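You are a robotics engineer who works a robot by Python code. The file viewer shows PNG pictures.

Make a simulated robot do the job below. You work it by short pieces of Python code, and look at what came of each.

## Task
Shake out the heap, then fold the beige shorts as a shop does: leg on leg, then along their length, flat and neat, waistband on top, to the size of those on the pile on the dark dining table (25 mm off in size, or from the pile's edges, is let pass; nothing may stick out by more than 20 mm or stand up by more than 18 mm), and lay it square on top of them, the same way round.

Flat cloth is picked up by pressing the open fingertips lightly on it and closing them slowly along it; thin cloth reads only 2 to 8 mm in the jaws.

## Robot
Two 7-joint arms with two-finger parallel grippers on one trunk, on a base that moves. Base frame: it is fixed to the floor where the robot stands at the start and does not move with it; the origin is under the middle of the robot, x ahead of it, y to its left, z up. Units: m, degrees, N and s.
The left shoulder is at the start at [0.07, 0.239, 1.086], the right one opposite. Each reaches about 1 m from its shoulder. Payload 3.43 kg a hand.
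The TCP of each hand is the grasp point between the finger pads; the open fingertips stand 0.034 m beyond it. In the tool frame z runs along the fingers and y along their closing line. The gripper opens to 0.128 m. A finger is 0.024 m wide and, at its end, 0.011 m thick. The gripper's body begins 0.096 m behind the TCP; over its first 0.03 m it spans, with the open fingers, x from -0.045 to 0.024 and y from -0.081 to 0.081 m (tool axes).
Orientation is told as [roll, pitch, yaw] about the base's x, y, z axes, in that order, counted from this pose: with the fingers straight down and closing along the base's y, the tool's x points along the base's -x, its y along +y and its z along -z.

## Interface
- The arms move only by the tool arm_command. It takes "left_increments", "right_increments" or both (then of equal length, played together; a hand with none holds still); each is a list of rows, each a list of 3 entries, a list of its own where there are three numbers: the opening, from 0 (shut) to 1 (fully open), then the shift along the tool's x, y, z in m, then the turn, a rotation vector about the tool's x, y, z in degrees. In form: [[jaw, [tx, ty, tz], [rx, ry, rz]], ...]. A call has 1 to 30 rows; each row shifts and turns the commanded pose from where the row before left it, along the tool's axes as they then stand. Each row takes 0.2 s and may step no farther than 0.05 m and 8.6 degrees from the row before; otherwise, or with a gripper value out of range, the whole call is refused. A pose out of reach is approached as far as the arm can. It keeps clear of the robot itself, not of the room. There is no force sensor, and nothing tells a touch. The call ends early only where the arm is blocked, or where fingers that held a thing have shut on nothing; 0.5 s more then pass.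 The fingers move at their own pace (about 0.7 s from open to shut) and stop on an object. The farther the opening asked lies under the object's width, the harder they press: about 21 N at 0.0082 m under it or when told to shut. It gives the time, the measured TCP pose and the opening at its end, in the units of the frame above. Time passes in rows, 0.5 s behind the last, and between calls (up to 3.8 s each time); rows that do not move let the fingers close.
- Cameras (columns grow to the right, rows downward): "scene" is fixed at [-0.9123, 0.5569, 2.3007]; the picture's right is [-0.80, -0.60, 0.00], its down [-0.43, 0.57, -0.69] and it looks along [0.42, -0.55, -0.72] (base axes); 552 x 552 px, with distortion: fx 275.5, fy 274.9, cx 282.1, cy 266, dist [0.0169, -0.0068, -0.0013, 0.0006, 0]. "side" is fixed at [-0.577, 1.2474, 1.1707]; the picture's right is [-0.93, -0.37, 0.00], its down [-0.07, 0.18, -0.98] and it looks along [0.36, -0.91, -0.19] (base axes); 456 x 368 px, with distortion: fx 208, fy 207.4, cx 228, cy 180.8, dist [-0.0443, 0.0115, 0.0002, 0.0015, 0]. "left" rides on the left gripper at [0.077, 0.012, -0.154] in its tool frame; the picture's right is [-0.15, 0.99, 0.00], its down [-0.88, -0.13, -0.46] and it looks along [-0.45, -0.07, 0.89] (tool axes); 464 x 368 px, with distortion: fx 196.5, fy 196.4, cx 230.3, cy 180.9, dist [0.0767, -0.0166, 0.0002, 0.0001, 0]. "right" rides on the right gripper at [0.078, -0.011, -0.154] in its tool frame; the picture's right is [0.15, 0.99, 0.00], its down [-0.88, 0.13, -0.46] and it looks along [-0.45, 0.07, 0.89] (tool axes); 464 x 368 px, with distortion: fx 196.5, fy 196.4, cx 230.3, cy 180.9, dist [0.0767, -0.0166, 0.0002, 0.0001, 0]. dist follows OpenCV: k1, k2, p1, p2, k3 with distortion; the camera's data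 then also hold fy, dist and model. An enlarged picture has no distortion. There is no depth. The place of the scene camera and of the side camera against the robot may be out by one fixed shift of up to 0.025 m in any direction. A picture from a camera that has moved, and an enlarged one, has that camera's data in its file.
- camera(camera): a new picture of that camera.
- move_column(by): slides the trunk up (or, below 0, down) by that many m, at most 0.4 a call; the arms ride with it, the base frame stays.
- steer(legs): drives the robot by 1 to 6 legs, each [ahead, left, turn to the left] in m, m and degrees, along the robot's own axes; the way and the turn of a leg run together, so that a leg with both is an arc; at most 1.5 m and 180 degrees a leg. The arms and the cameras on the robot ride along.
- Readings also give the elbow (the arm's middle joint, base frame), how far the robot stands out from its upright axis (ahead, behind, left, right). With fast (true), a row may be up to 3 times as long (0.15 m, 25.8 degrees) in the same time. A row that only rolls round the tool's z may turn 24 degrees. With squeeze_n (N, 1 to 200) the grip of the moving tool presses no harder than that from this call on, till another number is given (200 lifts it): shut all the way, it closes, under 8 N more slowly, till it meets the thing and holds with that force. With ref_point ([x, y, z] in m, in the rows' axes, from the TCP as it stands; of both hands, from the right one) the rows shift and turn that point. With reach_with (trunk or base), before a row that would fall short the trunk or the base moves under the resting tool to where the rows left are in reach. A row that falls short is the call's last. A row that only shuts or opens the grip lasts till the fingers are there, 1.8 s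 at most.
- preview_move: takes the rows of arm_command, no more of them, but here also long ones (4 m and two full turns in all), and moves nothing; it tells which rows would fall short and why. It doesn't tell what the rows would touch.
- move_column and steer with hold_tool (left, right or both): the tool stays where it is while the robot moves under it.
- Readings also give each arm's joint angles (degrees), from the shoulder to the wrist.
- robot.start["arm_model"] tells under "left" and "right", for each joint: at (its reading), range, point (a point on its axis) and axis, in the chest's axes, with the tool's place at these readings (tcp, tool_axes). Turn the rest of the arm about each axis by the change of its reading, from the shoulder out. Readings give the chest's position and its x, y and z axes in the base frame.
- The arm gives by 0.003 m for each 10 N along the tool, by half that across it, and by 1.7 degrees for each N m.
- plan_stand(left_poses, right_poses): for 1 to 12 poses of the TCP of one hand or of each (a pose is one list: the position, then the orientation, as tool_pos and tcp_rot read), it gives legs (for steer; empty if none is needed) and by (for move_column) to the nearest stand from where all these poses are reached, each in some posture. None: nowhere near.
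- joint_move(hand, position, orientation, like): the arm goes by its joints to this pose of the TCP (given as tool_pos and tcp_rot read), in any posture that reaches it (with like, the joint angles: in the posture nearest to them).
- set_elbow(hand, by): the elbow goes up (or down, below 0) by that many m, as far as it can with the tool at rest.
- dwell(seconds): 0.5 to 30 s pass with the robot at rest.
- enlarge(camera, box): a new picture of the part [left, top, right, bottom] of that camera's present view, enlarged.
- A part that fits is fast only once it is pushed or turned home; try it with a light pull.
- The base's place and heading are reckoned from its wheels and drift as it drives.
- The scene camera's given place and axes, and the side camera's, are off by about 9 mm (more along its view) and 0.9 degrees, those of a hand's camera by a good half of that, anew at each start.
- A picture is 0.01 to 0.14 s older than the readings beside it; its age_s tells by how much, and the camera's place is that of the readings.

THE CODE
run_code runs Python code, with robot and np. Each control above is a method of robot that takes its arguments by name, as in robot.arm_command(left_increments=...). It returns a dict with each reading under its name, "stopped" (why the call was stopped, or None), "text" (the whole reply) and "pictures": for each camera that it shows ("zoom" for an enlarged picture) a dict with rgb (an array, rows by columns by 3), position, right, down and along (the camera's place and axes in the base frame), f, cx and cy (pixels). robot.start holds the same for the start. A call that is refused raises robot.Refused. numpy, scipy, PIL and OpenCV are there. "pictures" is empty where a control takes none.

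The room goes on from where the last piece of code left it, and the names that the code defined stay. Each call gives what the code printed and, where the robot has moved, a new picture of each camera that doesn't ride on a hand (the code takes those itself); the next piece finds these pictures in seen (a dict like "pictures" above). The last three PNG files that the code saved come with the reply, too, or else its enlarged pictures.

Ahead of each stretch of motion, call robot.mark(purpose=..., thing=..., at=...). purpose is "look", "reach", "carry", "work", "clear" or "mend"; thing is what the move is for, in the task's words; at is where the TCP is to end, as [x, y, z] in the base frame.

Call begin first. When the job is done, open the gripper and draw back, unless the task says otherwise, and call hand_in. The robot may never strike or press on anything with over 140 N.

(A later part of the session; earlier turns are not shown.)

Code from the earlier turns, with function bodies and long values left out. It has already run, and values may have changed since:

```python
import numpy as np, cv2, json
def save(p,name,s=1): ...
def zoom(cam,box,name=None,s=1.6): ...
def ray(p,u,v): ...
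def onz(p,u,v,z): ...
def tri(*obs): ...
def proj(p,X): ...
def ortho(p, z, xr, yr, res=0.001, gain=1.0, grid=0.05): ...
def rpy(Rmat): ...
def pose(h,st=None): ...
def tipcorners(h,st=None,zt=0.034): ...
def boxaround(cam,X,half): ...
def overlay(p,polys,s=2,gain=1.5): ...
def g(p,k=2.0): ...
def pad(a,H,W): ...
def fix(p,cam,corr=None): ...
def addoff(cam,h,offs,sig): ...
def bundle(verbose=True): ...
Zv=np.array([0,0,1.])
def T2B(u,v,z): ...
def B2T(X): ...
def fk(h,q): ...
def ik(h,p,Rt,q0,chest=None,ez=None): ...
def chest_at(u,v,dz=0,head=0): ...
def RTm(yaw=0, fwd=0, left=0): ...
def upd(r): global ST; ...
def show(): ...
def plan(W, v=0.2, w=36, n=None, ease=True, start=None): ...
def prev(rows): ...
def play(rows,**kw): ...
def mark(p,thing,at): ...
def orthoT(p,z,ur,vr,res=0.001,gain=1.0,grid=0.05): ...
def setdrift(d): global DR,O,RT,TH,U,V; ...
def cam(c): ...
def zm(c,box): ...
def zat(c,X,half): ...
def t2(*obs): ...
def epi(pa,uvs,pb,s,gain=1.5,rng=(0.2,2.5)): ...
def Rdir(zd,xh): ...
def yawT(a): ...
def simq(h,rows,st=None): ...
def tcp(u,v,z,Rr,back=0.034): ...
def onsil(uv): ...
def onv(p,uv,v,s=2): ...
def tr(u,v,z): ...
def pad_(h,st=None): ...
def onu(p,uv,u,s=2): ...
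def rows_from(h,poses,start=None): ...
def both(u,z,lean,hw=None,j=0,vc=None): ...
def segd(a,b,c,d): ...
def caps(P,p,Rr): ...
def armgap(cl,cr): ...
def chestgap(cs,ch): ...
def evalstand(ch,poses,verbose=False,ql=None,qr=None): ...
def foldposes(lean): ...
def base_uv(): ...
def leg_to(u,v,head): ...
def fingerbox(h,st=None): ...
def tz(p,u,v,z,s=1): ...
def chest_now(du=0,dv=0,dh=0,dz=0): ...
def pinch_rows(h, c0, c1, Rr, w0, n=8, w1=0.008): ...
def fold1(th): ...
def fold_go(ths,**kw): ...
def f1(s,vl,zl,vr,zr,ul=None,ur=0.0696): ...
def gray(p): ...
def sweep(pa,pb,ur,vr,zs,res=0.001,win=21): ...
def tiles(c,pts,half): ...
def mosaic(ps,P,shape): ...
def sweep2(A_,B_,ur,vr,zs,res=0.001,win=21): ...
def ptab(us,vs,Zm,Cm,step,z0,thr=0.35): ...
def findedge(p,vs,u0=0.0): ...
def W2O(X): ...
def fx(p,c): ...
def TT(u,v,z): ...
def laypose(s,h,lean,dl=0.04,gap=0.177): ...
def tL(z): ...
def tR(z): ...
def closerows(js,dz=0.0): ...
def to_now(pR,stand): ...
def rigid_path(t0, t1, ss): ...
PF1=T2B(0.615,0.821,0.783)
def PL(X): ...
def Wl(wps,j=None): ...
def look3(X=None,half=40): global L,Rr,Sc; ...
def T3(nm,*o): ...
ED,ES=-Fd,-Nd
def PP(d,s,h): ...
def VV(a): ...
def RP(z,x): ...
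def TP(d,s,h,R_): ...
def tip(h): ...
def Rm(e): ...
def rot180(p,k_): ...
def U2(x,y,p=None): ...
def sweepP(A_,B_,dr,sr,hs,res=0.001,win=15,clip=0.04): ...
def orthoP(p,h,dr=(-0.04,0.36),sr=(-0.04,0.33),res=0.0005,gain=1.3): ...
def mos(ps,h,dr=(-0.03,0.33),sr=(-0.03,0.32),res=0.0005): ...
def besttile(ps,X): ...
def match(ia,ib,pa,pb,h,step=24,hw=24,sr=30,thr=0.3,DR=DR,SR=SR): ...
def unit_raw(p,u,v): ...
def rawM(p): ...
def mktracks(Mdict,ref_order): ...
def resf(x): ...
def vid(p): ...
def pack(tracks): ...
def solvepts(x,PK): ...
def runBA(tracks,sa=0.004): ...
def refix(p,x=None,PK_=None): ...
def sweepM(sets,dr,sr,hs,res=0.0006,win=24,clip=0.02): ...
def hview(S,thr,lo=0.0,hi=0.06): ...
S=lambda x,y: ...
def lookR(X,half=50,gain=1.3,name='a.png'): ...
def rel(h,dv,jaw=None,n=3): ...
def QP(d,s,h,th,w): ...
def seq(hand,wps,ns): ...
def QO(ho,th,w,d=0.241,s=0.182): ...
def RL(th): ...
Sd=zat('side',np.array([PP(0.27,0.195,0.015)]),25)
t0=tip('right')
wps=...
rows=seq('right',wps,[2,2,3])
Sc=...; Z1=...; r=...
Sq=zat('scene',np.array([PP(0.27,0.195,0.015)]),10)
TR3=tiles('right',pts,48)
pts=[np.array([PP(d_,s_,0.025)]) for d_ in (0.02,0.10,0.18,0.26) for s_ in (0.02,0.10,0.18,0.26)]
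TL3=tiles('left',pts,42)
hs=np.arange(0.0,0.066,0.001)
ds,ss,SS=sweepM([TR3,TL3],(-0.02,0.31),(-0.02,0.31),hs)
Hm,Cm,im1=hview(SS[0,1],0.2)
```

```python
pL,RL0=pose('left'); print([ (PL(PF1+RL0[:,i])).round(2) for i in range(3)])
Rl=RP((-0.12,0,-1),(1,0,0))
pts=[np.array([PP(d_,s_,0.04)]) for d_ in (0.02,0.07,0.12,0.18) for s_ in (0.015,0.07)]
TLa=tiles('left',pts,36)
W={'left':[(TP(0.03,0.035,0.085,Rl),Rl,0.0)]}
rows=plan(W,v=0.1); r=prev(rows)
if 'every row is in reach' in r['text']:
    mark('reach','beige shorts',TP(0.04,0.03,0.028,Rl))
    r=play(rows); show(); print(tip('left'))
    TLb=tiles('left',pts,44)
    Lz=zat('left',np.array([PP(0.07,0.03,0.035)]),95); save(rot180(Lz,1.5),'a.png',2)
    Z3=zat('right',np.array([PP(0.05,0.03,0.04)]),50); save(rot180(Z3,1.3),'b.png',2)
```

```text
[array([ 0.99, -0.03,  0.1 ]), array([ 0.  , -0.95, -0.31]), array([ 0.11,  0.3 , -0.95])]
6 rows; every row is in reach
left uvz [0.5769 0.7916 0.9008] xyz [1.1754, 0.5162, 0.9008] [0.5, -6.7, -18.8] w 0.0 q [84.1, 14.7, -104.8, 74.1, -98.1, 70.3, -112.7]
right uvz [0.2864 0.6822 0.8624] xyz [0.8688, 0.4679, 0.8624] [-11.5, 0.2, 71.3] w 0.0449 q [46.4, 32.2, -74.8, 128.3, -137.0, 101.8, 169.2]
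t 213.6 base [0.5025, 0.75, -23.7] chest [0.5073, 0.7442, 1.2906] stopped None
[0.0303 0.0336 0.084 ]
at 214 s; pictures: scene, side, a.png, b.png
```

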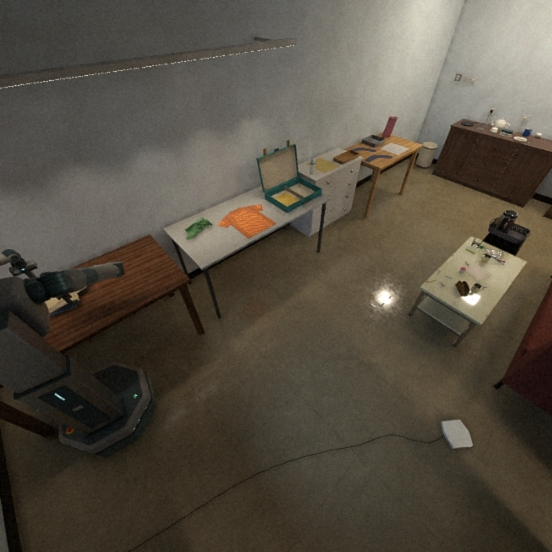

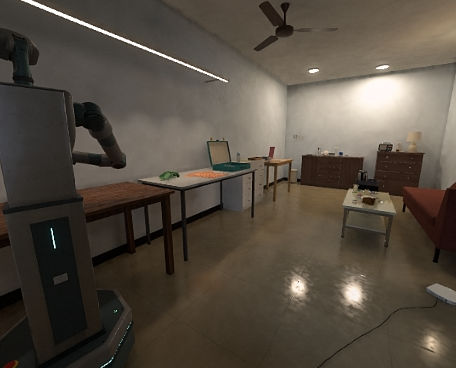

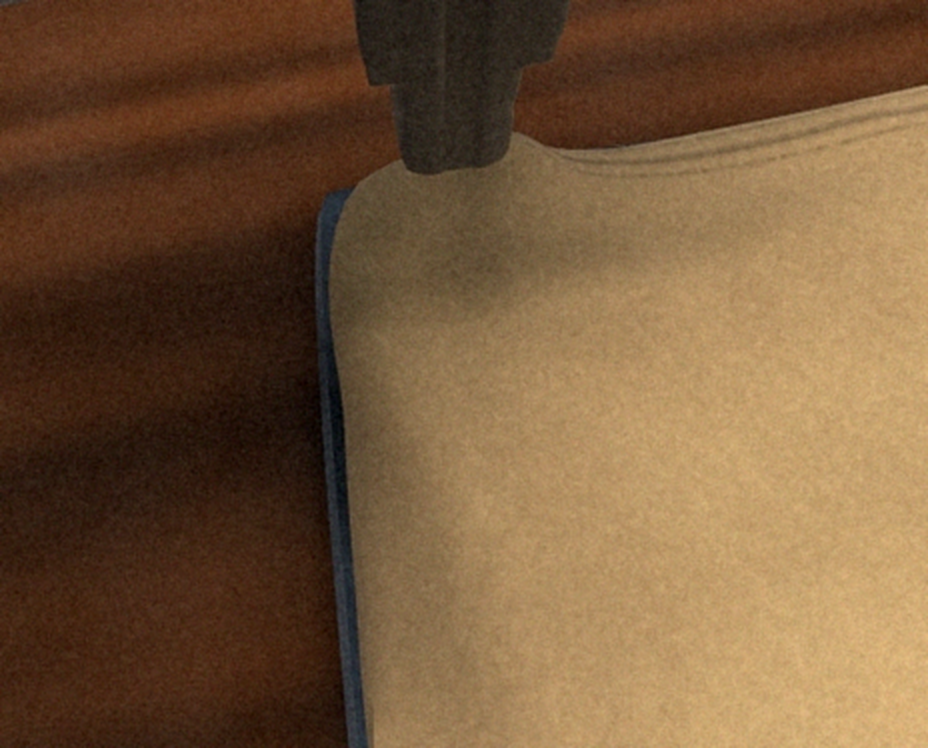

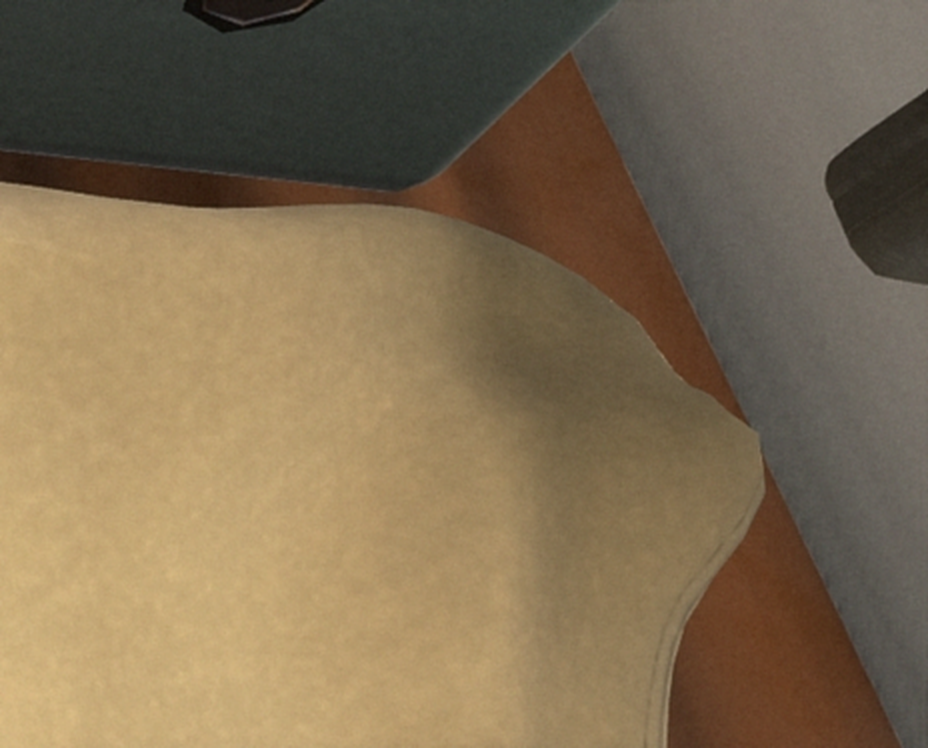

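```python
hs=np.arange(0.0,0.07,0.001)
ds,ss,SS=sweepM([TLa,TLb],(-0.012,0.21),(-0.012,0.12),hs,res=0.0005,win=20)
Hm,Cm,im1=hview(SS[0,1],0.25); ptab(ds,ss,Hm,Cm,16,0,0.25); save(im1,'a.png',2)
```

```text
-8    0    8   16   24   32   40   48   56   64   72   80   88   96  104  112
   -8   31    .    .    1    .    .    .   59    .   54   52    .    .    .    .    .
    0   33    .    .    1    .    .    .    .    .   12    6    .    .    .    .   11
    8    .    .    .    .    .   16   15    .   33   17    .    .   23   19   19   18
   16    .   10   40   40    .    .   30   31    .    .    .   34   28   26   25   24
   24    3   27   41    .    .    .    .    .    .    .   37   33   30   29   27   27
   32    4   45   41    .   50    .    .    .    .   60   57   53   51   51   49   50
   40    4    .    .   48   48    .    .   51    .    .   38    .   31   29   29    .
   48    4   43    .    .    .    .   49    .    .    .    .    .   33   32   31   31
   56    4   44    .    .    .   46   48   47    .    .   41    .   35   32    .   30
   64    3   34   48   50    .    .   44    .    .    .   41    .    .   31    .   28
   72    3   31    .    .    .   47   44   43    .    .    .    .   28   27   26   25
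   80    3   28    .    .   51   48   46    .    .   34    .   28   26   25   25   25
   88    3   25    .    .   51   49    .    .    .    .    .   28   27   27   27   27
   96    3   21    .    .   49   49   46   44   40    .    .   28   26   25   25   26
  104    3   19    .    .    .    .   46   43   39    .    .   29   26   25   25   26
  112    3   17    .    .    .    .    .    .    .    .    .    .   27   26   25   24
  120    3   17    .    .    .   47    .    .   37    .   32   29   26   26   25   23
  128    3   29    .    .    .   46   45    .    .   32   31    .   26   25   25   24
  136    2   27    .    .    .    .    .    .    .   31    .    .   27   25    .    .
  144    2   24    .   32    .    .    .    .    .    .   28   27   27   26   25   24
  152    2   23    .    .    .   43   42    .    .    .   28   27   27   26   25   26
  160    2   22   27   30    .   41   41    .   32    .   27   27   25   26   25   25
  168    .    .    .    .    .    .    .    .    .   28   28   27    .   25   25   25
  176    .    .    .    .    .    .    .    .    .    .    .    .    .    .    .    .
  184    .    .    .    .    .    .    .    .    .    .    .    .    .    .    .    .
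  192    .    .    .    .    .    .    .    .    .    .    .    .    .    .    .    .
  200    .    .    .    .    .    .    .    .    .    .    .    .    .    .    .    .
  208    .    .    .    .    .    .    .    .    .    .    .    .    .    .    .    .
at 214 s; pictures: a.png
```

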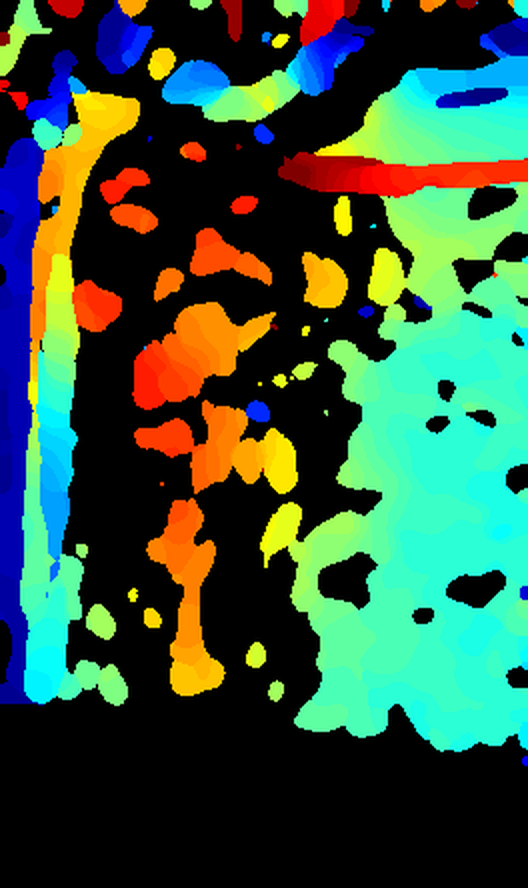

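```python
Zr0=Z3
W={'left':[(TP(0.042,0.03,0.055,Rl),Rl,0.0),(TP(0.042,0.028,0.026,Rl),Rl,0.0)]}
rows=plan(W,v=[0.08,0.035]); r=prev(rows)
def lookF(name='b.png'):
    p=zat('right',np.array([PP(0.05,0.03,0.04)]),50); save(rot180(p,1.3),name,2); return p
if 'every row is in reach' in r['text']:
    mark('work','beige shorts',W['left'][-1][0])
    r=play(rows); show(); print(tip('left'))
    Lz=zat('left',np.array([PP(0.07,0.03,0.03)]),110); save(rot180(Lz,1.5),'a.png',2); Zr1=lookF()
```

```text
8 rows; every row is in reach
left uvz [0.5662 0.7993 0.8438] xyz [1.1665, 0.5259, 0.8438] [-0.2, -6.8, -18.8] w 0.0 q [79.5, 15.0, -106.4, 73.4, -101.6, 65.9, -111.8]
right uvz [0.2863 0.6822 0.8625] xyz [0.8687, 0.468, 0.8625] [-11.5, 0.2, 71.3] w 0.0449 q [46.4, 32.2, -74.8, 128.3, -137.0, 101.7, 169.2]
t 215.5 base [0.5025, 0.75, -23.6] chest [0.507, 0.7443, 1.2906] stopped None
[0.0418 0.0276 0.027 ]
at 215 s; pictures: scene, side, a.png, b.png
```

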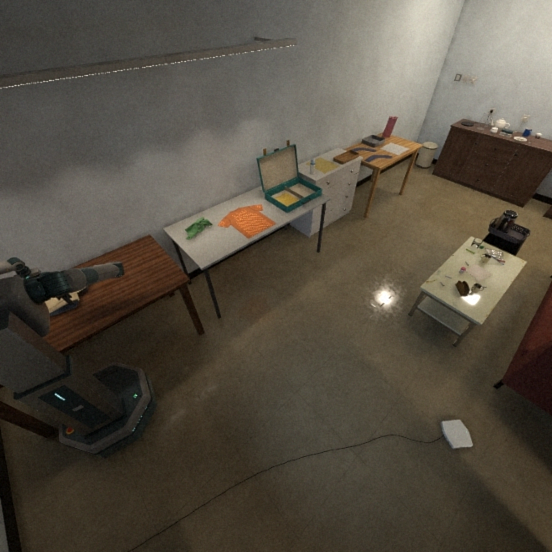

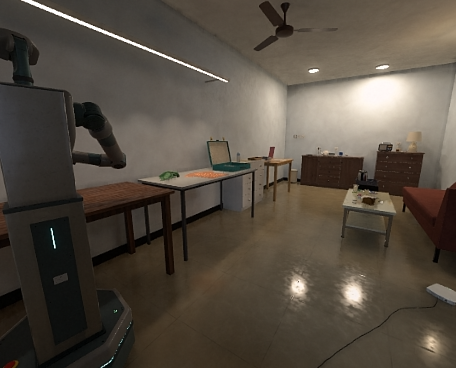

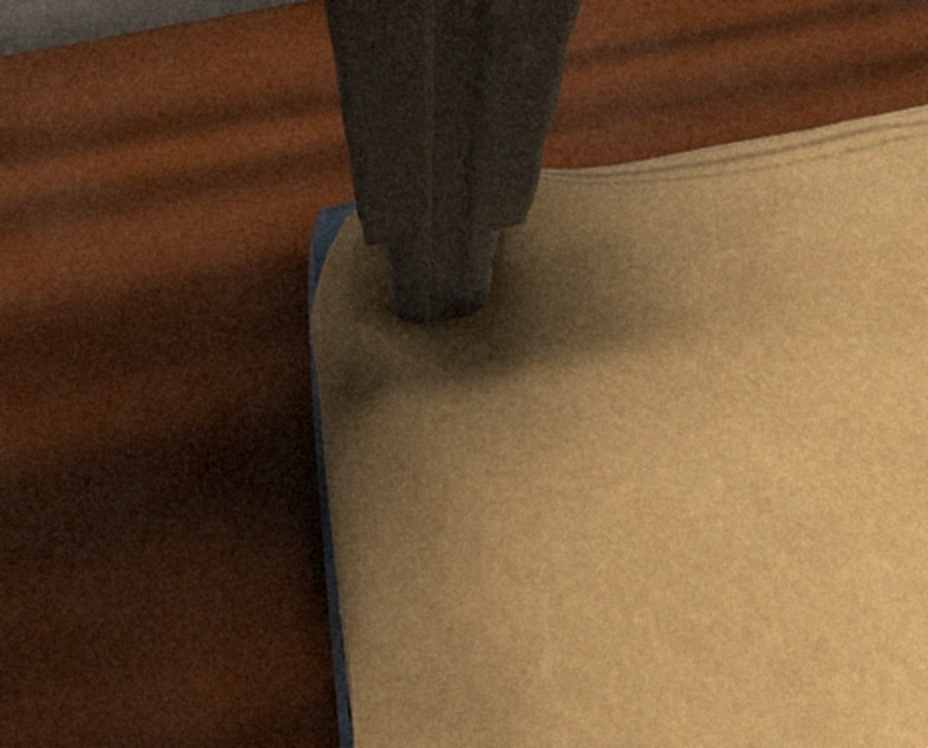

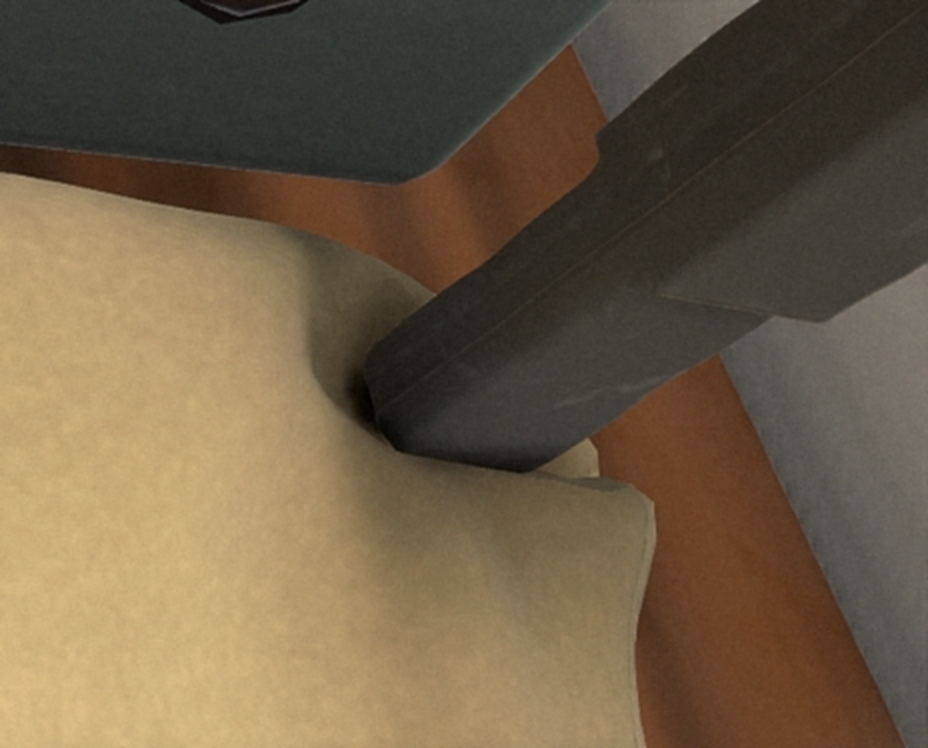

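```python
r=play(rel('left',(0,0,-0.005),n=2)); print(tip('left'))
W={'left':[(TP(0.043,0.028,0.055,Rl),Rl,0.0),(TP(0.06,0.03,0.075,Rl),Rl,0.0)]}
rows=plan(W,v=0.06); r=play(rows); print(tip('left'))
Lz=zat('left',np.array([PP(0.07,0.03,0.03)]),110); save(rot180(Lz,1.5),'a.png',2); Zr2=lookF()
def sil(p):
    a=cv2.GaussianBlur(p['rgb'].astype(np.float32),(0,0),1); return ((a[...,1]/(a[...,0]+1)>0.72)&(a[...,2]/(a[...,0]+1)<0.72))
def overlay(pa,pb,gain=1.3):
    H,Wd=pb['rgb'].shape[:2]; yy,xx=np.mgrid[:H,:Wd]
    D=((xx-pb['cx'])/pb['f'])[...,None]*pb['right']+((yy-pb['cy'])/pb['f'])[...,None]*pb['down']+pb['along']
    uv=proj(pa,(pb['position']+0.4*D).reshape(-1,3)).astype(np.float32)
    m=cv2.remap(sil(pa).astype(np.uint8)*255,uv[:,0].reshape(H,Wd),uv[:,1].reshape(H,Wd),cv2.INTER_NEAREST)
    im=g(pb,gain).copy(); im[cv2.Canny(m,50,100)>0]=(0,255,255); return im[::-1,::-1].copy()
save(overlay(Zr0,Zr2),'b.png',2)
```

```text
[0.0412 0.0266 0.0229]
[0.0606 0.031  0.0728]
at 218 s; pictures: scene, side, a.png, b.png
```

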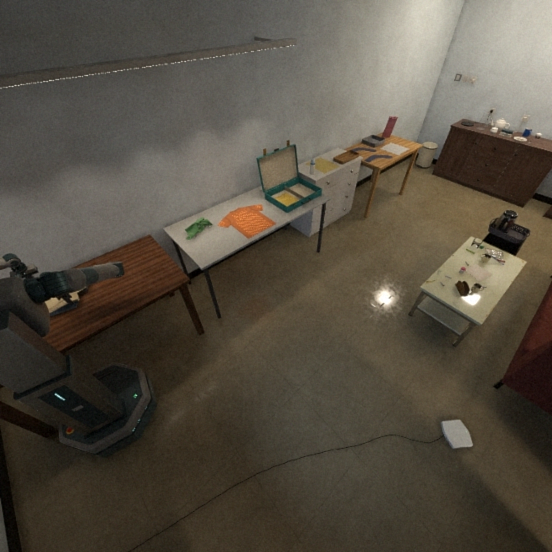

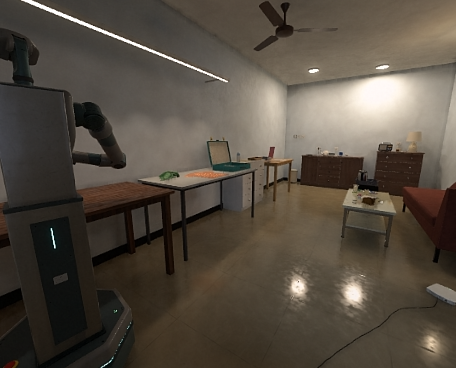

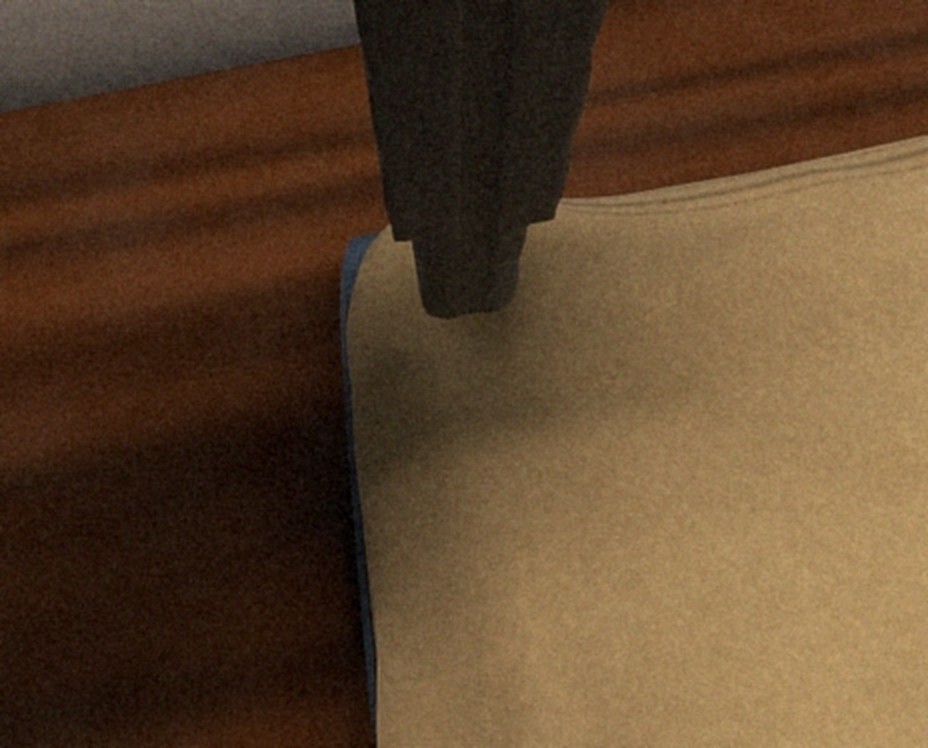

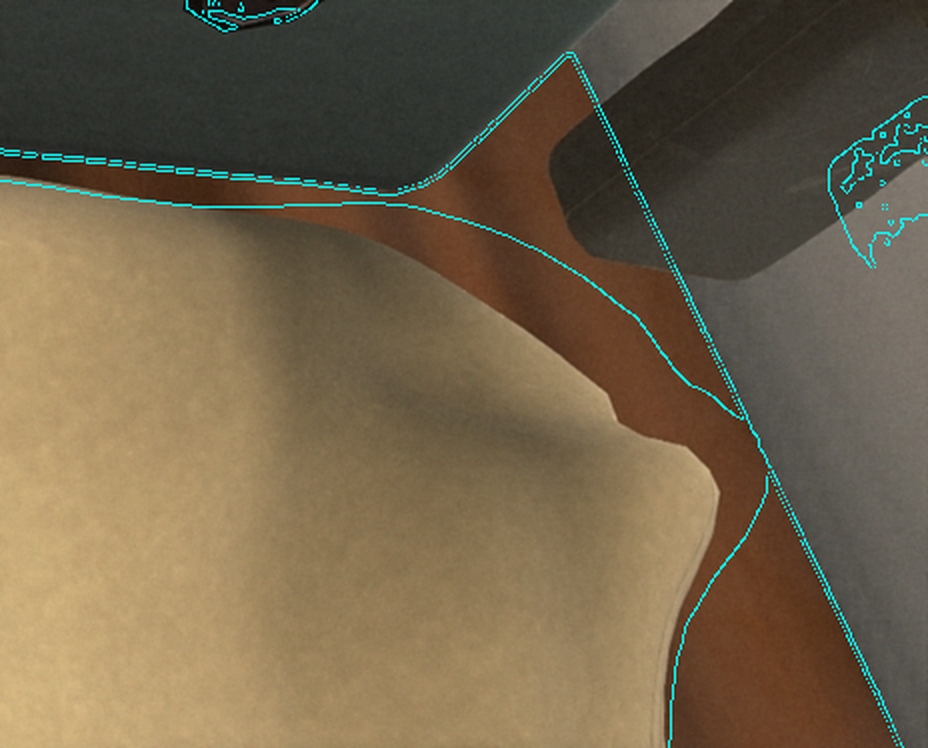

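```python
def onD(p,xy,d_):
    o,dv=ray(p,*xy); a=PL(o); b=PL(o+dv)-a; return (a+b*(d_-a[0])/b[0]).round(4)
def onS(p,xy,s_):
    o,dv=ray(p,*xy); a=PL(o); b=PL(o+dv)-a; return (a+b*(s_-a[1])/b[1]).round(4)
print('knob now',[onD(Zr2,U2(718,492),d_) for d_ in (0.003,0.01)],[onD(Zr2,U2(688,448),d_) for d_ in (0.003,0.01)])
print('knob before',[onD(Zr0,U2(763,488),d_) for d_ in (0.003,0.01)],[onD(Zr0,U2(758,433),d_) for d_ in (0.003,0.01)])
for xy in ((0,175),(150,203),(300,224),(400,255),(500,312),(608,392)): print('sil now',xy,onS(Zr2,U2(*xy),0.02),onS(Zr2,U2(*xy),0.03))
for xy in ((0,182),(200,207),(400,206),(500,235),(637,320)): print('sil before',xy,onS(Zr0,U2(*xy),0.02),onS(Zr0,U2(*xy),0.03))
```

```text
knob now [array([0.003 , 0.0365, 0.0372]), array([0.01  , 0.0413, 0.0414])] [array([0.003 , 0.0265, 0.0355]), array([0.01  , 0.0315, 0.0397])]
knob before [array([0.003 , 0.0393, 0.0429]), array([0.01  , 0.044 , 0.0469])] [array([0.003 , 0.0298, 0.0448]), array([0.01  , 0.0348, 0.0488])]
sil now (0, 175) [0.1352 0.02   0.0441] [0.1432 0.03   0.0519]
sil now (150, 203) [0.1116 0.02   0.0466] [0.1206 0.03   0.0543]
sil now (300, 224) [0.0891 0.02   0.0504] [0.0991 0.03   0.058 ]
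sil now (400, 255) [0.0712 0.02   0.0501] [0.0819 0.03   0.0576]
sil now (500, 312) [0.0478 0.02   0.0452] [0.0595 0.03   0.053 ]
sil now (608, 392) [0.0173 0.02   0.0364] [0.0303 0.03   0.0445]
sil before (0, 182) [0.1344 0.02   0.0429] [0.1424 0.03   0.0508]
sil before (200, 207) [0.1048 0.02   0.0485] [0.1141 0.03   0.0561]
sil before (400, 206) [0.08   0.02   0.0582] [0.0903 0.03   0.0654]
sil before (500, 235) [0.0627 0.02   0.0582] [0.0737 0.03   0.0654]
sil before (637, 320) [0.0294 0.02   0.0508] [0.0419 0.03   0.0583]
at 218 s; pictures: none, as the robot has not moved
```

```python
def dabs(hand,R_,spots,hp=0.021,hu=0.05):
    wps=[];ns=[]; last=None
    for d_,s_ in spots:
        if last is not None: wps.append((TP(last[0]+0.1*(d_-last[0]),last[1],hu-0.006,R_),R_,0.0)); ns.append(2)
        wps.append((TP(d_,s_,hu,R_),R_,0.0)); ns.append(2 if last is None else 1)
        wps.append((TP(d_,s_-0.001,hp,R_),R_,0.0)); ns.append(3)
        wps.append((TP(d_,s_-0.001,hp,R_),R_,0.0)); ns.append(1)
        last=(d_,s_)
    return wps,ns
wps,ns=dabs('left',Rl,[(0.078,0.025),(0.113,0.024),(0.148,0.023)],hp=0.020,hu=0.052)
wps.append((TP(0.148,0.023,0.052,Rl),Rl,0.0)); ns.append(2)
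wps.append((TP(0.11,0.01,0.085,Rl),Rl,0.0)); ns.append(2)
rows=seq('left',wps,ns); r=prev(rows)
if 'every row is in reach' in r['text']:
    mark('work','beige shorts',wps[-3][0])
    r=play(rows); show(); print(tip('left'))
    Lz=zat('left',np.array([PP(0.14,0.03,0.03)]),120); save(rot180(Lz,1.5),'a.png',2); Zr3=lookF()
    save(overlay(Zr2,Zr3),'b.png',2)
    Z3=zm('right',[15,0,330,250]); save(rot180(Z3,1.3),'c.png',2)
```

```text
24 rows; every row is in reach
left uvz [0.5002 0.8249 0.9017] xyz [1.1071, 0.5643, 0.9017] [0.2, -6.8, -18.9] w 0.0 q [85.4, 21.9, -107.0, 94.5, -103.4, 70.7, -98.5]
right uvz [0.2865 0.6823 0.8625] xyz [0.8689, 0.468, 0.8625] [-11.5, 0.2, 71.3] w 0.0449 q [47.1, 32.3, -75.5, 128.3, -136.7, 101.4, 169.7]
t 223.5 base [0.5025, 0.75, -23.7] chest [0.5072, 0.7444, 1.29] stopped None
[0.1104 0.0102 0.0849]
at 223 s; pictures: scene, side, a.png, b.png, c.png
```

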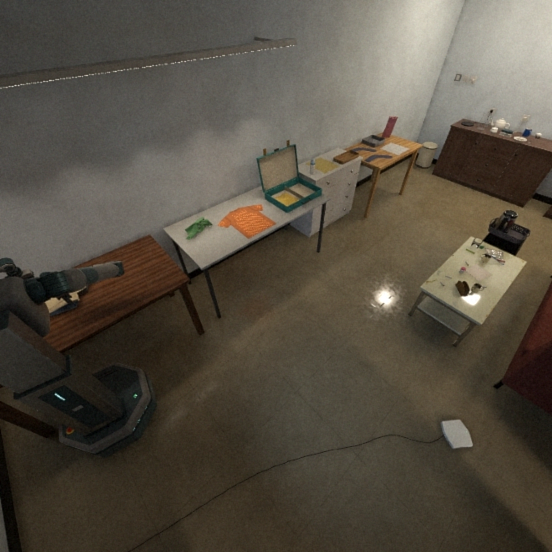

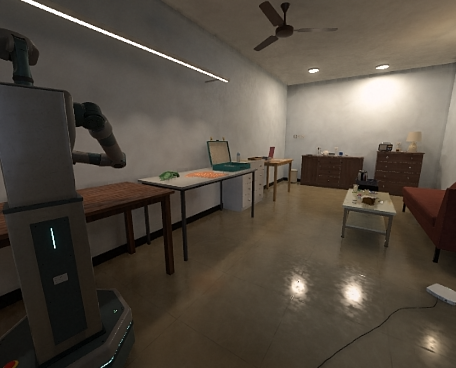

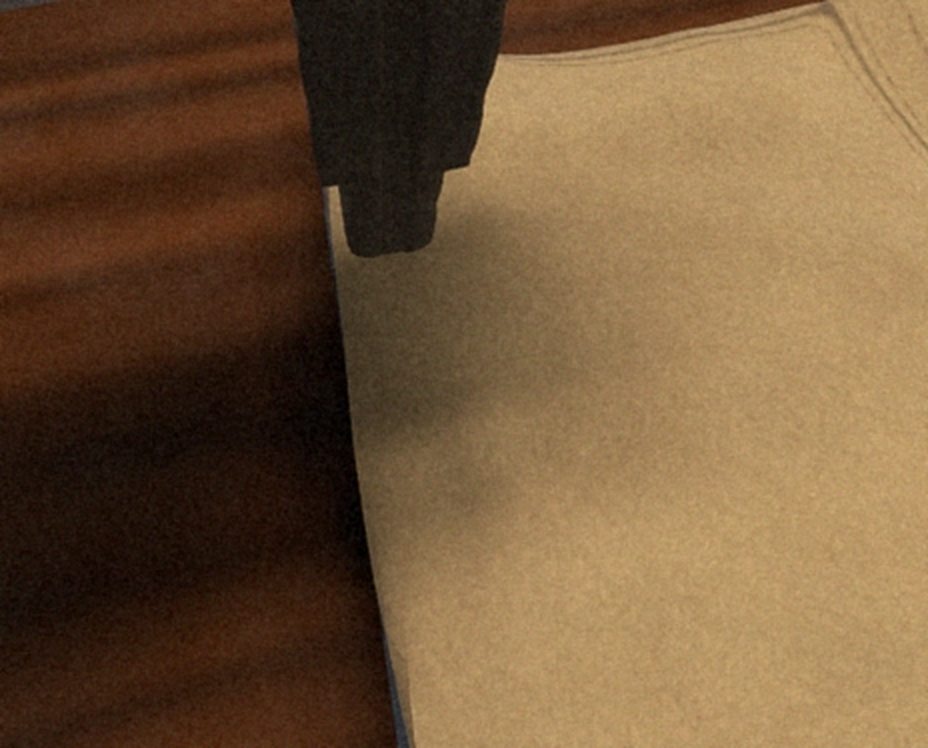

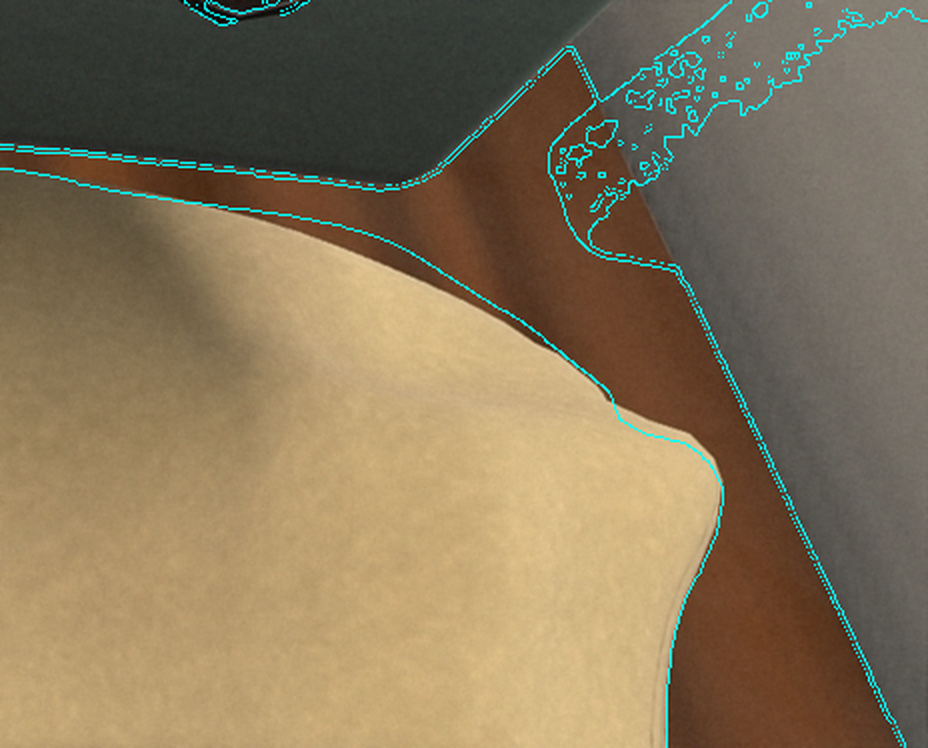

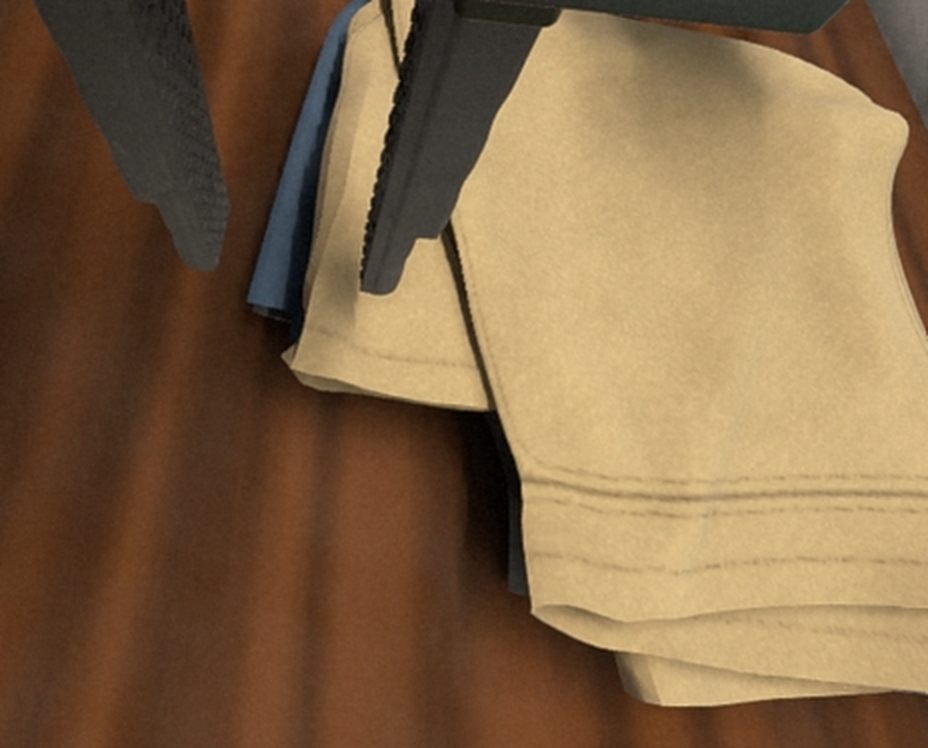

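```python
pts=[np.array([PP(d_,s_,0.035)]) for d_ in (0.02,0.08,0.14,0.20,0.26) for s_ in (0.015,0.08,0.15)]
TLa=tiles('left',pts,42)
W={'left':[(TP(0.075,0.085,0.125,Rl),Rl,0.5)]}
rows=plan(W,v=0.12); r=prev(rows)
if 'every row is in reach' in r['text']:
    mark('clear','beige shorts',W['left'][-1][0])
    r=play(rows); show(); print(tip('left'))
    pts=[np.array([PP(d_,s_,0.035)]) for d_ in (0.02,0.08,0.14,0.20,0.26) for s_ in (0.015,0.08,0.15,0.22,0.28)]
    TLb=tiles('left',pts,38)
    Lz=zm('left',[90,0,400,250]); save(rot180(Lz,1.5),'a.png',2)
    hs=np.arange(0.0,0.06,0.001)
    ds,ss,SS=sweepM([TLa,TLb],(-0.012,0.29),(-0.016,0.17),hs,res=0.0005,win=20)
    Hm,Cm,im1=hview(SS[0,1],0.25); ptab(ds,ss,Hm,Cm,16,0,0.25); save(im1,'b.png',1.5)
    save(orthoP(Lz,0.025,gain=1.5),'c.png')
```

```text
5 rows; every row is in reach
left uvz [0.5253 0.746  0.9415] xyz [1.1157, 0.482, 0.9415] [0.2, -6.9, -18.9] w 0.0643 q [87.3, 12.0, -103.5, 82.0, -97.9, 74.1, -102.9]
right uvz [0.2863 0.682  0.8624] xyz [0.8687, 0.4678, 0.8624] [-11.5, 0.2, 71.3] w 0.0449 q [47.1, 32.3, -75.5, 128.3, -136.7, 101.4, 169.8]
t 224.9 base [0.5025, 0.75, -23.6] chest [0.5071, 0.7438, 1.29] stopped None
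[0.0757 0.0853 0.1247]
       -12   -4    4   12   20   28   36   44   52   60   68   76   84   92  100  108  116  124  132  140  148  156  164
   -8    .   40    .    .    .    .    .    .    .    .    .    .   45    .    .    .   48   47    .    .    .    .    .
    0    .    .    .    .    .   19    .    .    .    .   36    .   49    .    .   12   14   12   13   14    0   39    .
    8    .    0    .    .    .   58    .   21    .    .   27   26   24   23   21   19   19   19   19   20    .   22    .
   16    .    7    .    .    .    .    .    5    .    .    .   28   28   27   25   24   24   24   25   25    .    .    .
   24    .   10    .    .    .    .    .    .    .    .    .    7   31   29   28   27   27   27   27   27    .    .    .
   32    .   16    .    .   35    .    .    .    .    .    .    .   41   41   42   45   46   48   50    .    .    .   56
   40    .   20    .    .   21    .    .    .    .    .    .    .    .    .    .   31   48   51   31    .    .    .   46
   48    .    .    .    .    .    .    .    .    .    .    .    .    .    .    .    .   32   32   32   31    .   32   32
   56    .    .    .    .    .    .    .    .    .    .    .    .    8   34    .    .   30   31   31   31   31   31   31
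   64    .   27    .    .    .    .    9    .    .    .    .    .    .    .    .    .   30   29   29   28   29   28   27
   72    .   30    .    .    .    .    .    .    .    .    .    .    .    .   30   28   29   28   28   28    .   27   27
   80    .   29    .    .    .    .    .    .    .    .    .    .   32    .    .    .   26    .    .   28   27   27   27
   88    .   29    .    .    .    .    .    .    .    .    .    .    .    .   29   29   28   28   27   27   27    .   27
   96    .   28    .    .    .    .    .    .    .    .    .    .    .    .    .   29   28    .    .    .    .   28    .
  104    .   27    .    .    .    .    .    .    .    .    .    .    .    .    .   28   29   29    .   30    5   30    .
  112    .   27    .    .    .    .    .    .    .    .    .    .   29   28   28   27   27   29   28   30    .   31   31
  120    .   26    .    .    .    .    .    .    .    .   33    .   29   28   27   27   27    .   28   28   29    .    .
  128    .   24    .    .    .    .    .    .    .    .   32    .    .    .    .    .   27   27   28    .   28   27   30
  136    .   23   53    .    .    .    .    .    .    .    .    .   28   28   27   27   28   28   28    .   28   29   29
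  144    .   22    .    .    .    .    .    .   30    .   28    .   28   28   27   28   27   27   28   27   27   28   28
  152    .   22    .    .    .    .    .    .   30    .   27   28   27   29   28   29   28   26   28   27   27   27   27
  160    .   20   28   29    .    .    .   33    .   27   27   27   27   27   28   29   27   27   28   27   27    .   28
  168    .   20    .    .    .    .    .    .    .   29   28    .    .    .    .    .   28   28   27   27    .   27   28
  176    .   19    .    .    .    .    .    .   30   29   28   27    .   28   28    .    .   27   26   28   27   27   27
  184    .   18    .    .    .    .    .    .    .    .    .   28   28   28   28   28    .    .   27    .    .    .   27
  192    .   18    .   31    .   35    .   33    .    .    .    .   28    .   28    .    .   28   26   26    .   28   28
  200    .   20    .   31    .    .   32    .   31    .    .    .    .   28    .    .   27   27   27   27   28    .    .
  208    .    .    .    .    .    .    .   30   30    .    .    .    .   28   28   28   27   27    .   28    .    .   31
  216    .    .    .    .    .    .    .    .    .    .    .    .    .    .   29   29    .    .    .   29   29    .   29
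  224    .    .    .    .    .    .    .    .    .    .    .    .    .    .    .    .    .    .    .    .    .    .    .
  232    .    .    .    .    .    .    .    .    .    .    .    .    .    .    .    .    .    .    .    .    .    .    .
  240    .    .    .    .    .    .    .    .    .    .    .    .    .    .    .    .    .    .    .    .    .    .    .
  248    .    .    .    .    .    .    .    .    .    .    .    .    .    .    .    .    .    .    .    .    .    .    .
  256    .    .    .    .    .    .    .    .    .    .    .    .    .    .    .    .    .    .    .    .    .    .    .
  264    .    .    .    .    .    .    .    .    .    .    .    .    .    .    .    .    .    .    .    .    .    .    .
  272    .    .    .    .    .    .    .    .    .    .    .    .    .    .    .    .    .    .    .    .    .    .    .
  280    .    .    .    .    .    .    .    .    .    .    .    .    .    .    .    .    .    .    .    .    .    .    .
  288    .    .    .    .    .    .    .    .    .    .    .    .    .    .    .    .    .    .    .    .    .    .    .
at 225 s; pictures: scene, side, a.png, b.png, c.png
```

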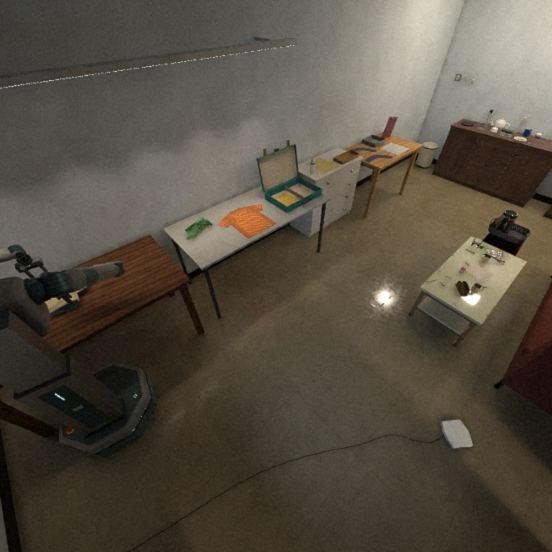

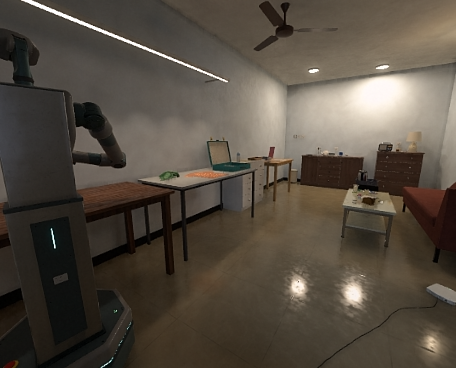

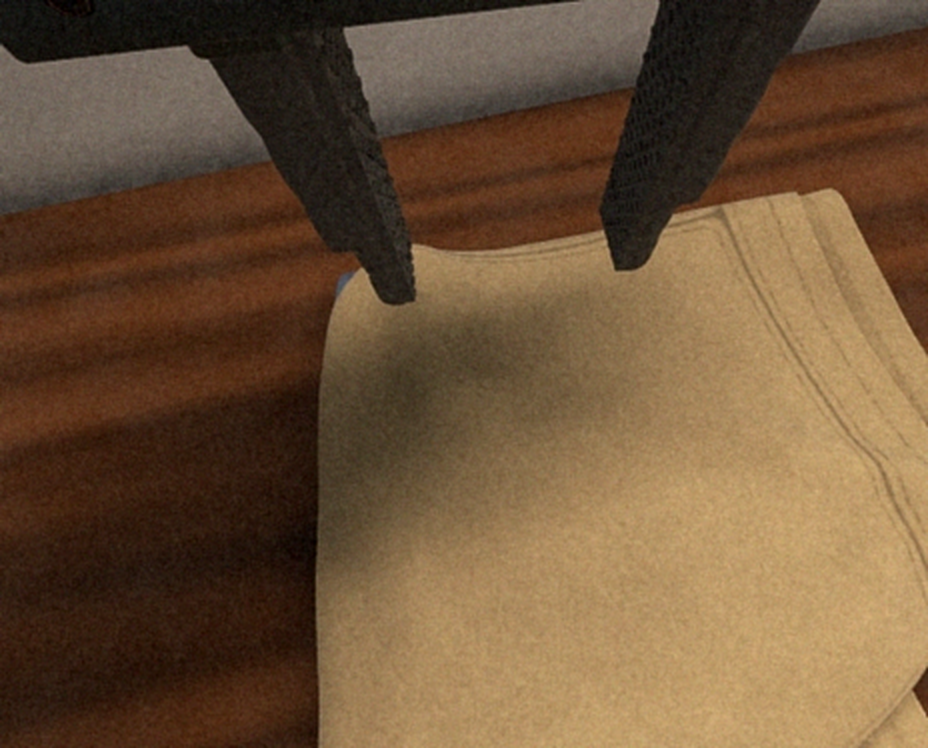

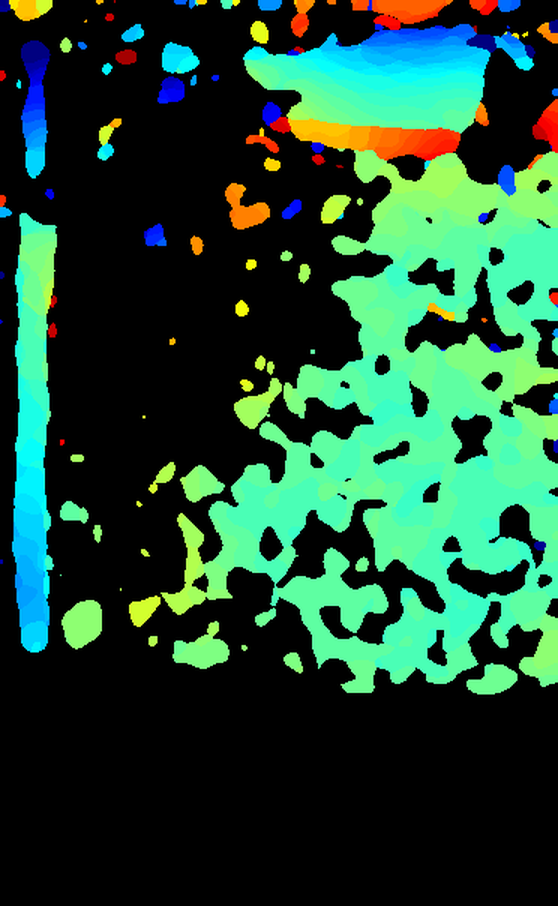

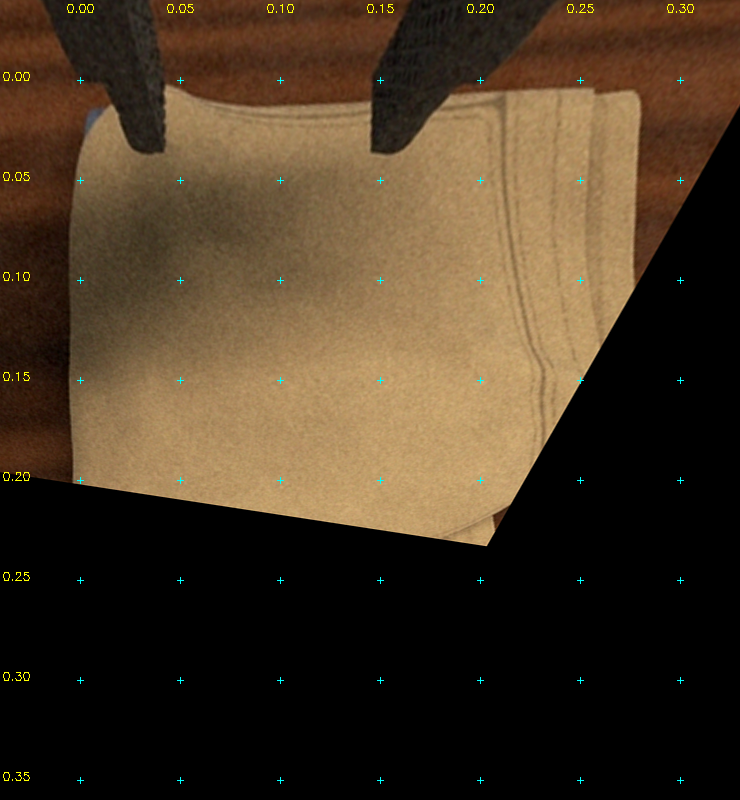

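```python
ptsR=[np.array([PP(d_,s_,0.035)]) for d_ in (0.02,0.08,0.14,0.20) for s_ in (0.03,0.09)]
TRb=tiles('right',ptsR,36)
def mosaicI(ps,P,shape):
    out=np.zeros(shape,np.float32); best=np.full(shape,-1.0,np.float32)
    for p in ps:
        if 'lg' not in p: p['lg']=np.log(cv2.GaussianBlur(p['rgb'].astype(np.float32).sum(2),(0,0),0.7)+15)
        uv=proj(p,P).astype(np.float32); H,Wd=p['lg'].shape; x=uv[:,0].reshape(shape); y=uv[:,1].reshape(shape)
        if 'bp' not in p:
            sc=p['f']/np.linalg.norm(p['position']-P.mean(0))*0.001
            p['bp']=cv2.GaussianBlur(p['lg'],(0,0),0.55*sc)-cv2.GaussianBlur(p['lg'],(0,0),2.0*sc)
        m=np.minimum(np.minimum(x,Wd-1-x),np.minimum(y,H-1-y)); im=cv2.remap(p['bp'],x,y,cv2.INTER_LINEAR)
        sel=(m>best)&(m>0); out[sel]=im[sel]; best[sel]=m[sel]
    return out
def sweepS(sets,pairs,dr,sr,h0f,offs,res=0.0007,sd=0.012,ss_=0.004,clip=0.02):
    ds=np.arange(dr[0],dr[1],res); ss=np.arange(sr[0],sr[1],res); A,Bv=np.meshgrid(ds,ss,indexing='ij'); H0=h0f(A,Bv); S=[]
    bl=lambda a: cv2.GaussianBlur(a,(0,0),sigmaX=ss_/res,sigmaY=sd/res)
    for o in offs:
        P=PF1+A.reshape(-1,1)*ED+Bv.reshape(-1,1)*ES+(H0+o).reshape(-1,1)*Zv
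        I=[mosaicI(ps,P,A.shape) for ps in sets]; I=[np.where(np.abs(a)>clip,0,a) for a in I]; Q=[bl(a*a) for a in I]
        S.append([bl(I[i]*I[j])/np.sqrt(Q[i]*Q[j]+1e-14) for i,j in pairs])
    return ds,ss,H0,np.array(S)
def h0f(A,B):
    amp=np.interp(A,[0,0.05,0.11,0.17,0.3],[0.010,0.016,0.016,0.008,0.007])
    return 0.027+amp*np.where(B>0.024,np.exp(-((B-0.024)/0.036)**2),1-((0.024-B)/0.024)**2*0.8)
offs=np.arange(-0.014,0.0141,0.001)
ds,ss,H0,S_=sweepS([TLa,TLb,TRb],[(0,1),(0,2),(1,2)],(0.01,0.24),(0.004,0.11),h0f,offs,sd=0.008)
for S1 in (S_[:,0],S_[:,1:].mean(1)):
    ptab(ds,ss,H0+offs[S1.argmax(0)],S1.max(0),11,0,0.2)
```

```text
8   15   23   31   38   46   54   61   69   77   85   92  100  108
   13    .    .    .    .    .    .    .    .    .   20    .   19   29   27
   21    .    .    .    .    .    .    .    .    .   20    .   29   29   27
   29    .    .    .    .    .    .    .    .   39   37   37   35   29   28
   37    .    .    .    .    .    .    .    .   41   39   38   32   30   28
   44    .    .    .    .    .    .    .   45   41   40    .   32   31   29
   52    .    .    .    .    .    .    .   45   43    .    .   32   32   29
   60    .    .    .    .    .    .    .   45   43    .    .   32   31   29
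   67    .    .    .    .    .    .    .    .    .    .   34   32   30   29
   75    .    .    .    .    .    .    .    .    .    .   32   30   30   28
   83    .    .    .    .    .    .    .    .    .   34   32   30   29   28
   90    .    .    .    .    .    .    .    .    .   33   31   30   29   28
   98    .    .    .    .    .    .    .    .    .   32   30   29   29   28
  106    .    .    .    .    .    .   40   37   34   32   30   28   29   28
  114    .    .    .    .    .   38   38   35   34   31   30   28   28   28
  121    .    .    .   36   37   37   34   35   33   31   29   28   28   27
  129    .   35    .   35   36   34   33   33   32   30   29   28   27   27
  137   33   34    .   36   35   33   30   31   30   28   28   28   27   28
  144   30   33    .   36   34   32   30   29   28   28   28   28   28   28
  152   28   31   34   35   35   32   29   29   28   28   28   28   28   28
  160   28   30   33   34   36   32   30   28   28   27   28   27   28   28
  167   29   30   32   35   35   33   30   29   28   27   27   27   28   28
  175   30   31   33   35   35   33   31   29   28   27   27   27   28   27
  183   30   31   34   35   35   33   31   30   28   28   27   27   28   27
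  191   30   31   33   35   34   32   31   31   29   29   27   27   28   27
  198   30   32   33   35   33   31   31   31   30   30   28   28   28   27
  206   30   32   33   34   32   30   31   31   31   30   28   28   28   28
  214    .   32    .    .   32   30   31   31   31   31   29   29   29   28
  221    .    .    .    .    .    .    .    .    .    .   29   29   29   29
  229    .    .    .    .    .    .    .    .    .    .    .    .    .   29
  237    .    .    .    .    .    .    .    .    .    .    .    .    .    .
         8   15   23   31   38   46   54   61   69   77   85   92  100  108
   13    .    .    .    .    .    .    .    .    .    .   25   22   28   14
   21    .    .    .    .    .    .    .    .    .    .    .   29   28    .
   29    .    .    .    .    .    .    .    .    .    .   33   31   29    .
   37    .    .    .    .    .    .    .    .    .    .   33   32   30    .
   44    .    .    .    .    .    .    .   44    .    .    .    .   32   31
   52    .    .    .    .    .    .    .   45   43    .    .    .   32   31
   60    .    .    .    .    .    .    .   45   43    .    .   34   32   31
   67    .    .    .    .    .    .    .    .    .    .    .   33   32   31
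   75    .    .    .    .    .    .    .    .    .    .    .   29   29   28
   83    .    .    .    .    .    .    .    .    .    .   30   29   28   27
   90    .    .    .    .    .    .    .    .    .    .   29   28   27   27
   98    .    .    .    .    .    .    .    .    .    .   29   27   27   27
  106    .    .    .    .    .    .    .    .    .   31   29   27   26   27
  114    .    .    .    .    .    .    .    .   32   31   29   27   26   26
  121    .    .    .    .    .    .    .    .   32   31   29   27   26   26
  129    .    .    .    .    .    .    .    .    .    .   28   26   26   26
  137    .    .    .    .   33   32    .    .    .    .   28   26   26   26
  144    .    .    .    .   33   31   29    .   27   27   27   26   26   26
  152   26    .    .    .    .   30   28   28   27   27   27   27   27   27
  160    .    .    .    .    .    .   29   27   27   27   27   27   27   27
  167    .    .    .    .    .    .    .   28   27   27   26   27   27   27
  175    .    .    .    .   34   32   30   28   27   27   26   27   27   27
  183    .    .    .    .   34   32   30   29   28   27   26   27   27   27
  191    .    .    .    .    .   31   30   29   28   27   27   27   26   27
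  198    .    .    .    .    .    .   30   30   28    .   27   27   27   27
  206    .    .    .    .    .    .    .    .    .    .    .   27   27   27
  214    .    .    .    .    .    .    .    .    .    .    .    .    .   27
  221    .    .    .    .    .    .    .    .    .    .    .    .    .    .
  229    .    .    .    .    .    .    .    .    .    .    .    .    .    .
  237    .    .    .    .    .    .    .    .    .    .    .    .    .    .
at 225 s; pictures: 813_zoom.png, 815_zoom.png, 817_zoom.png
```

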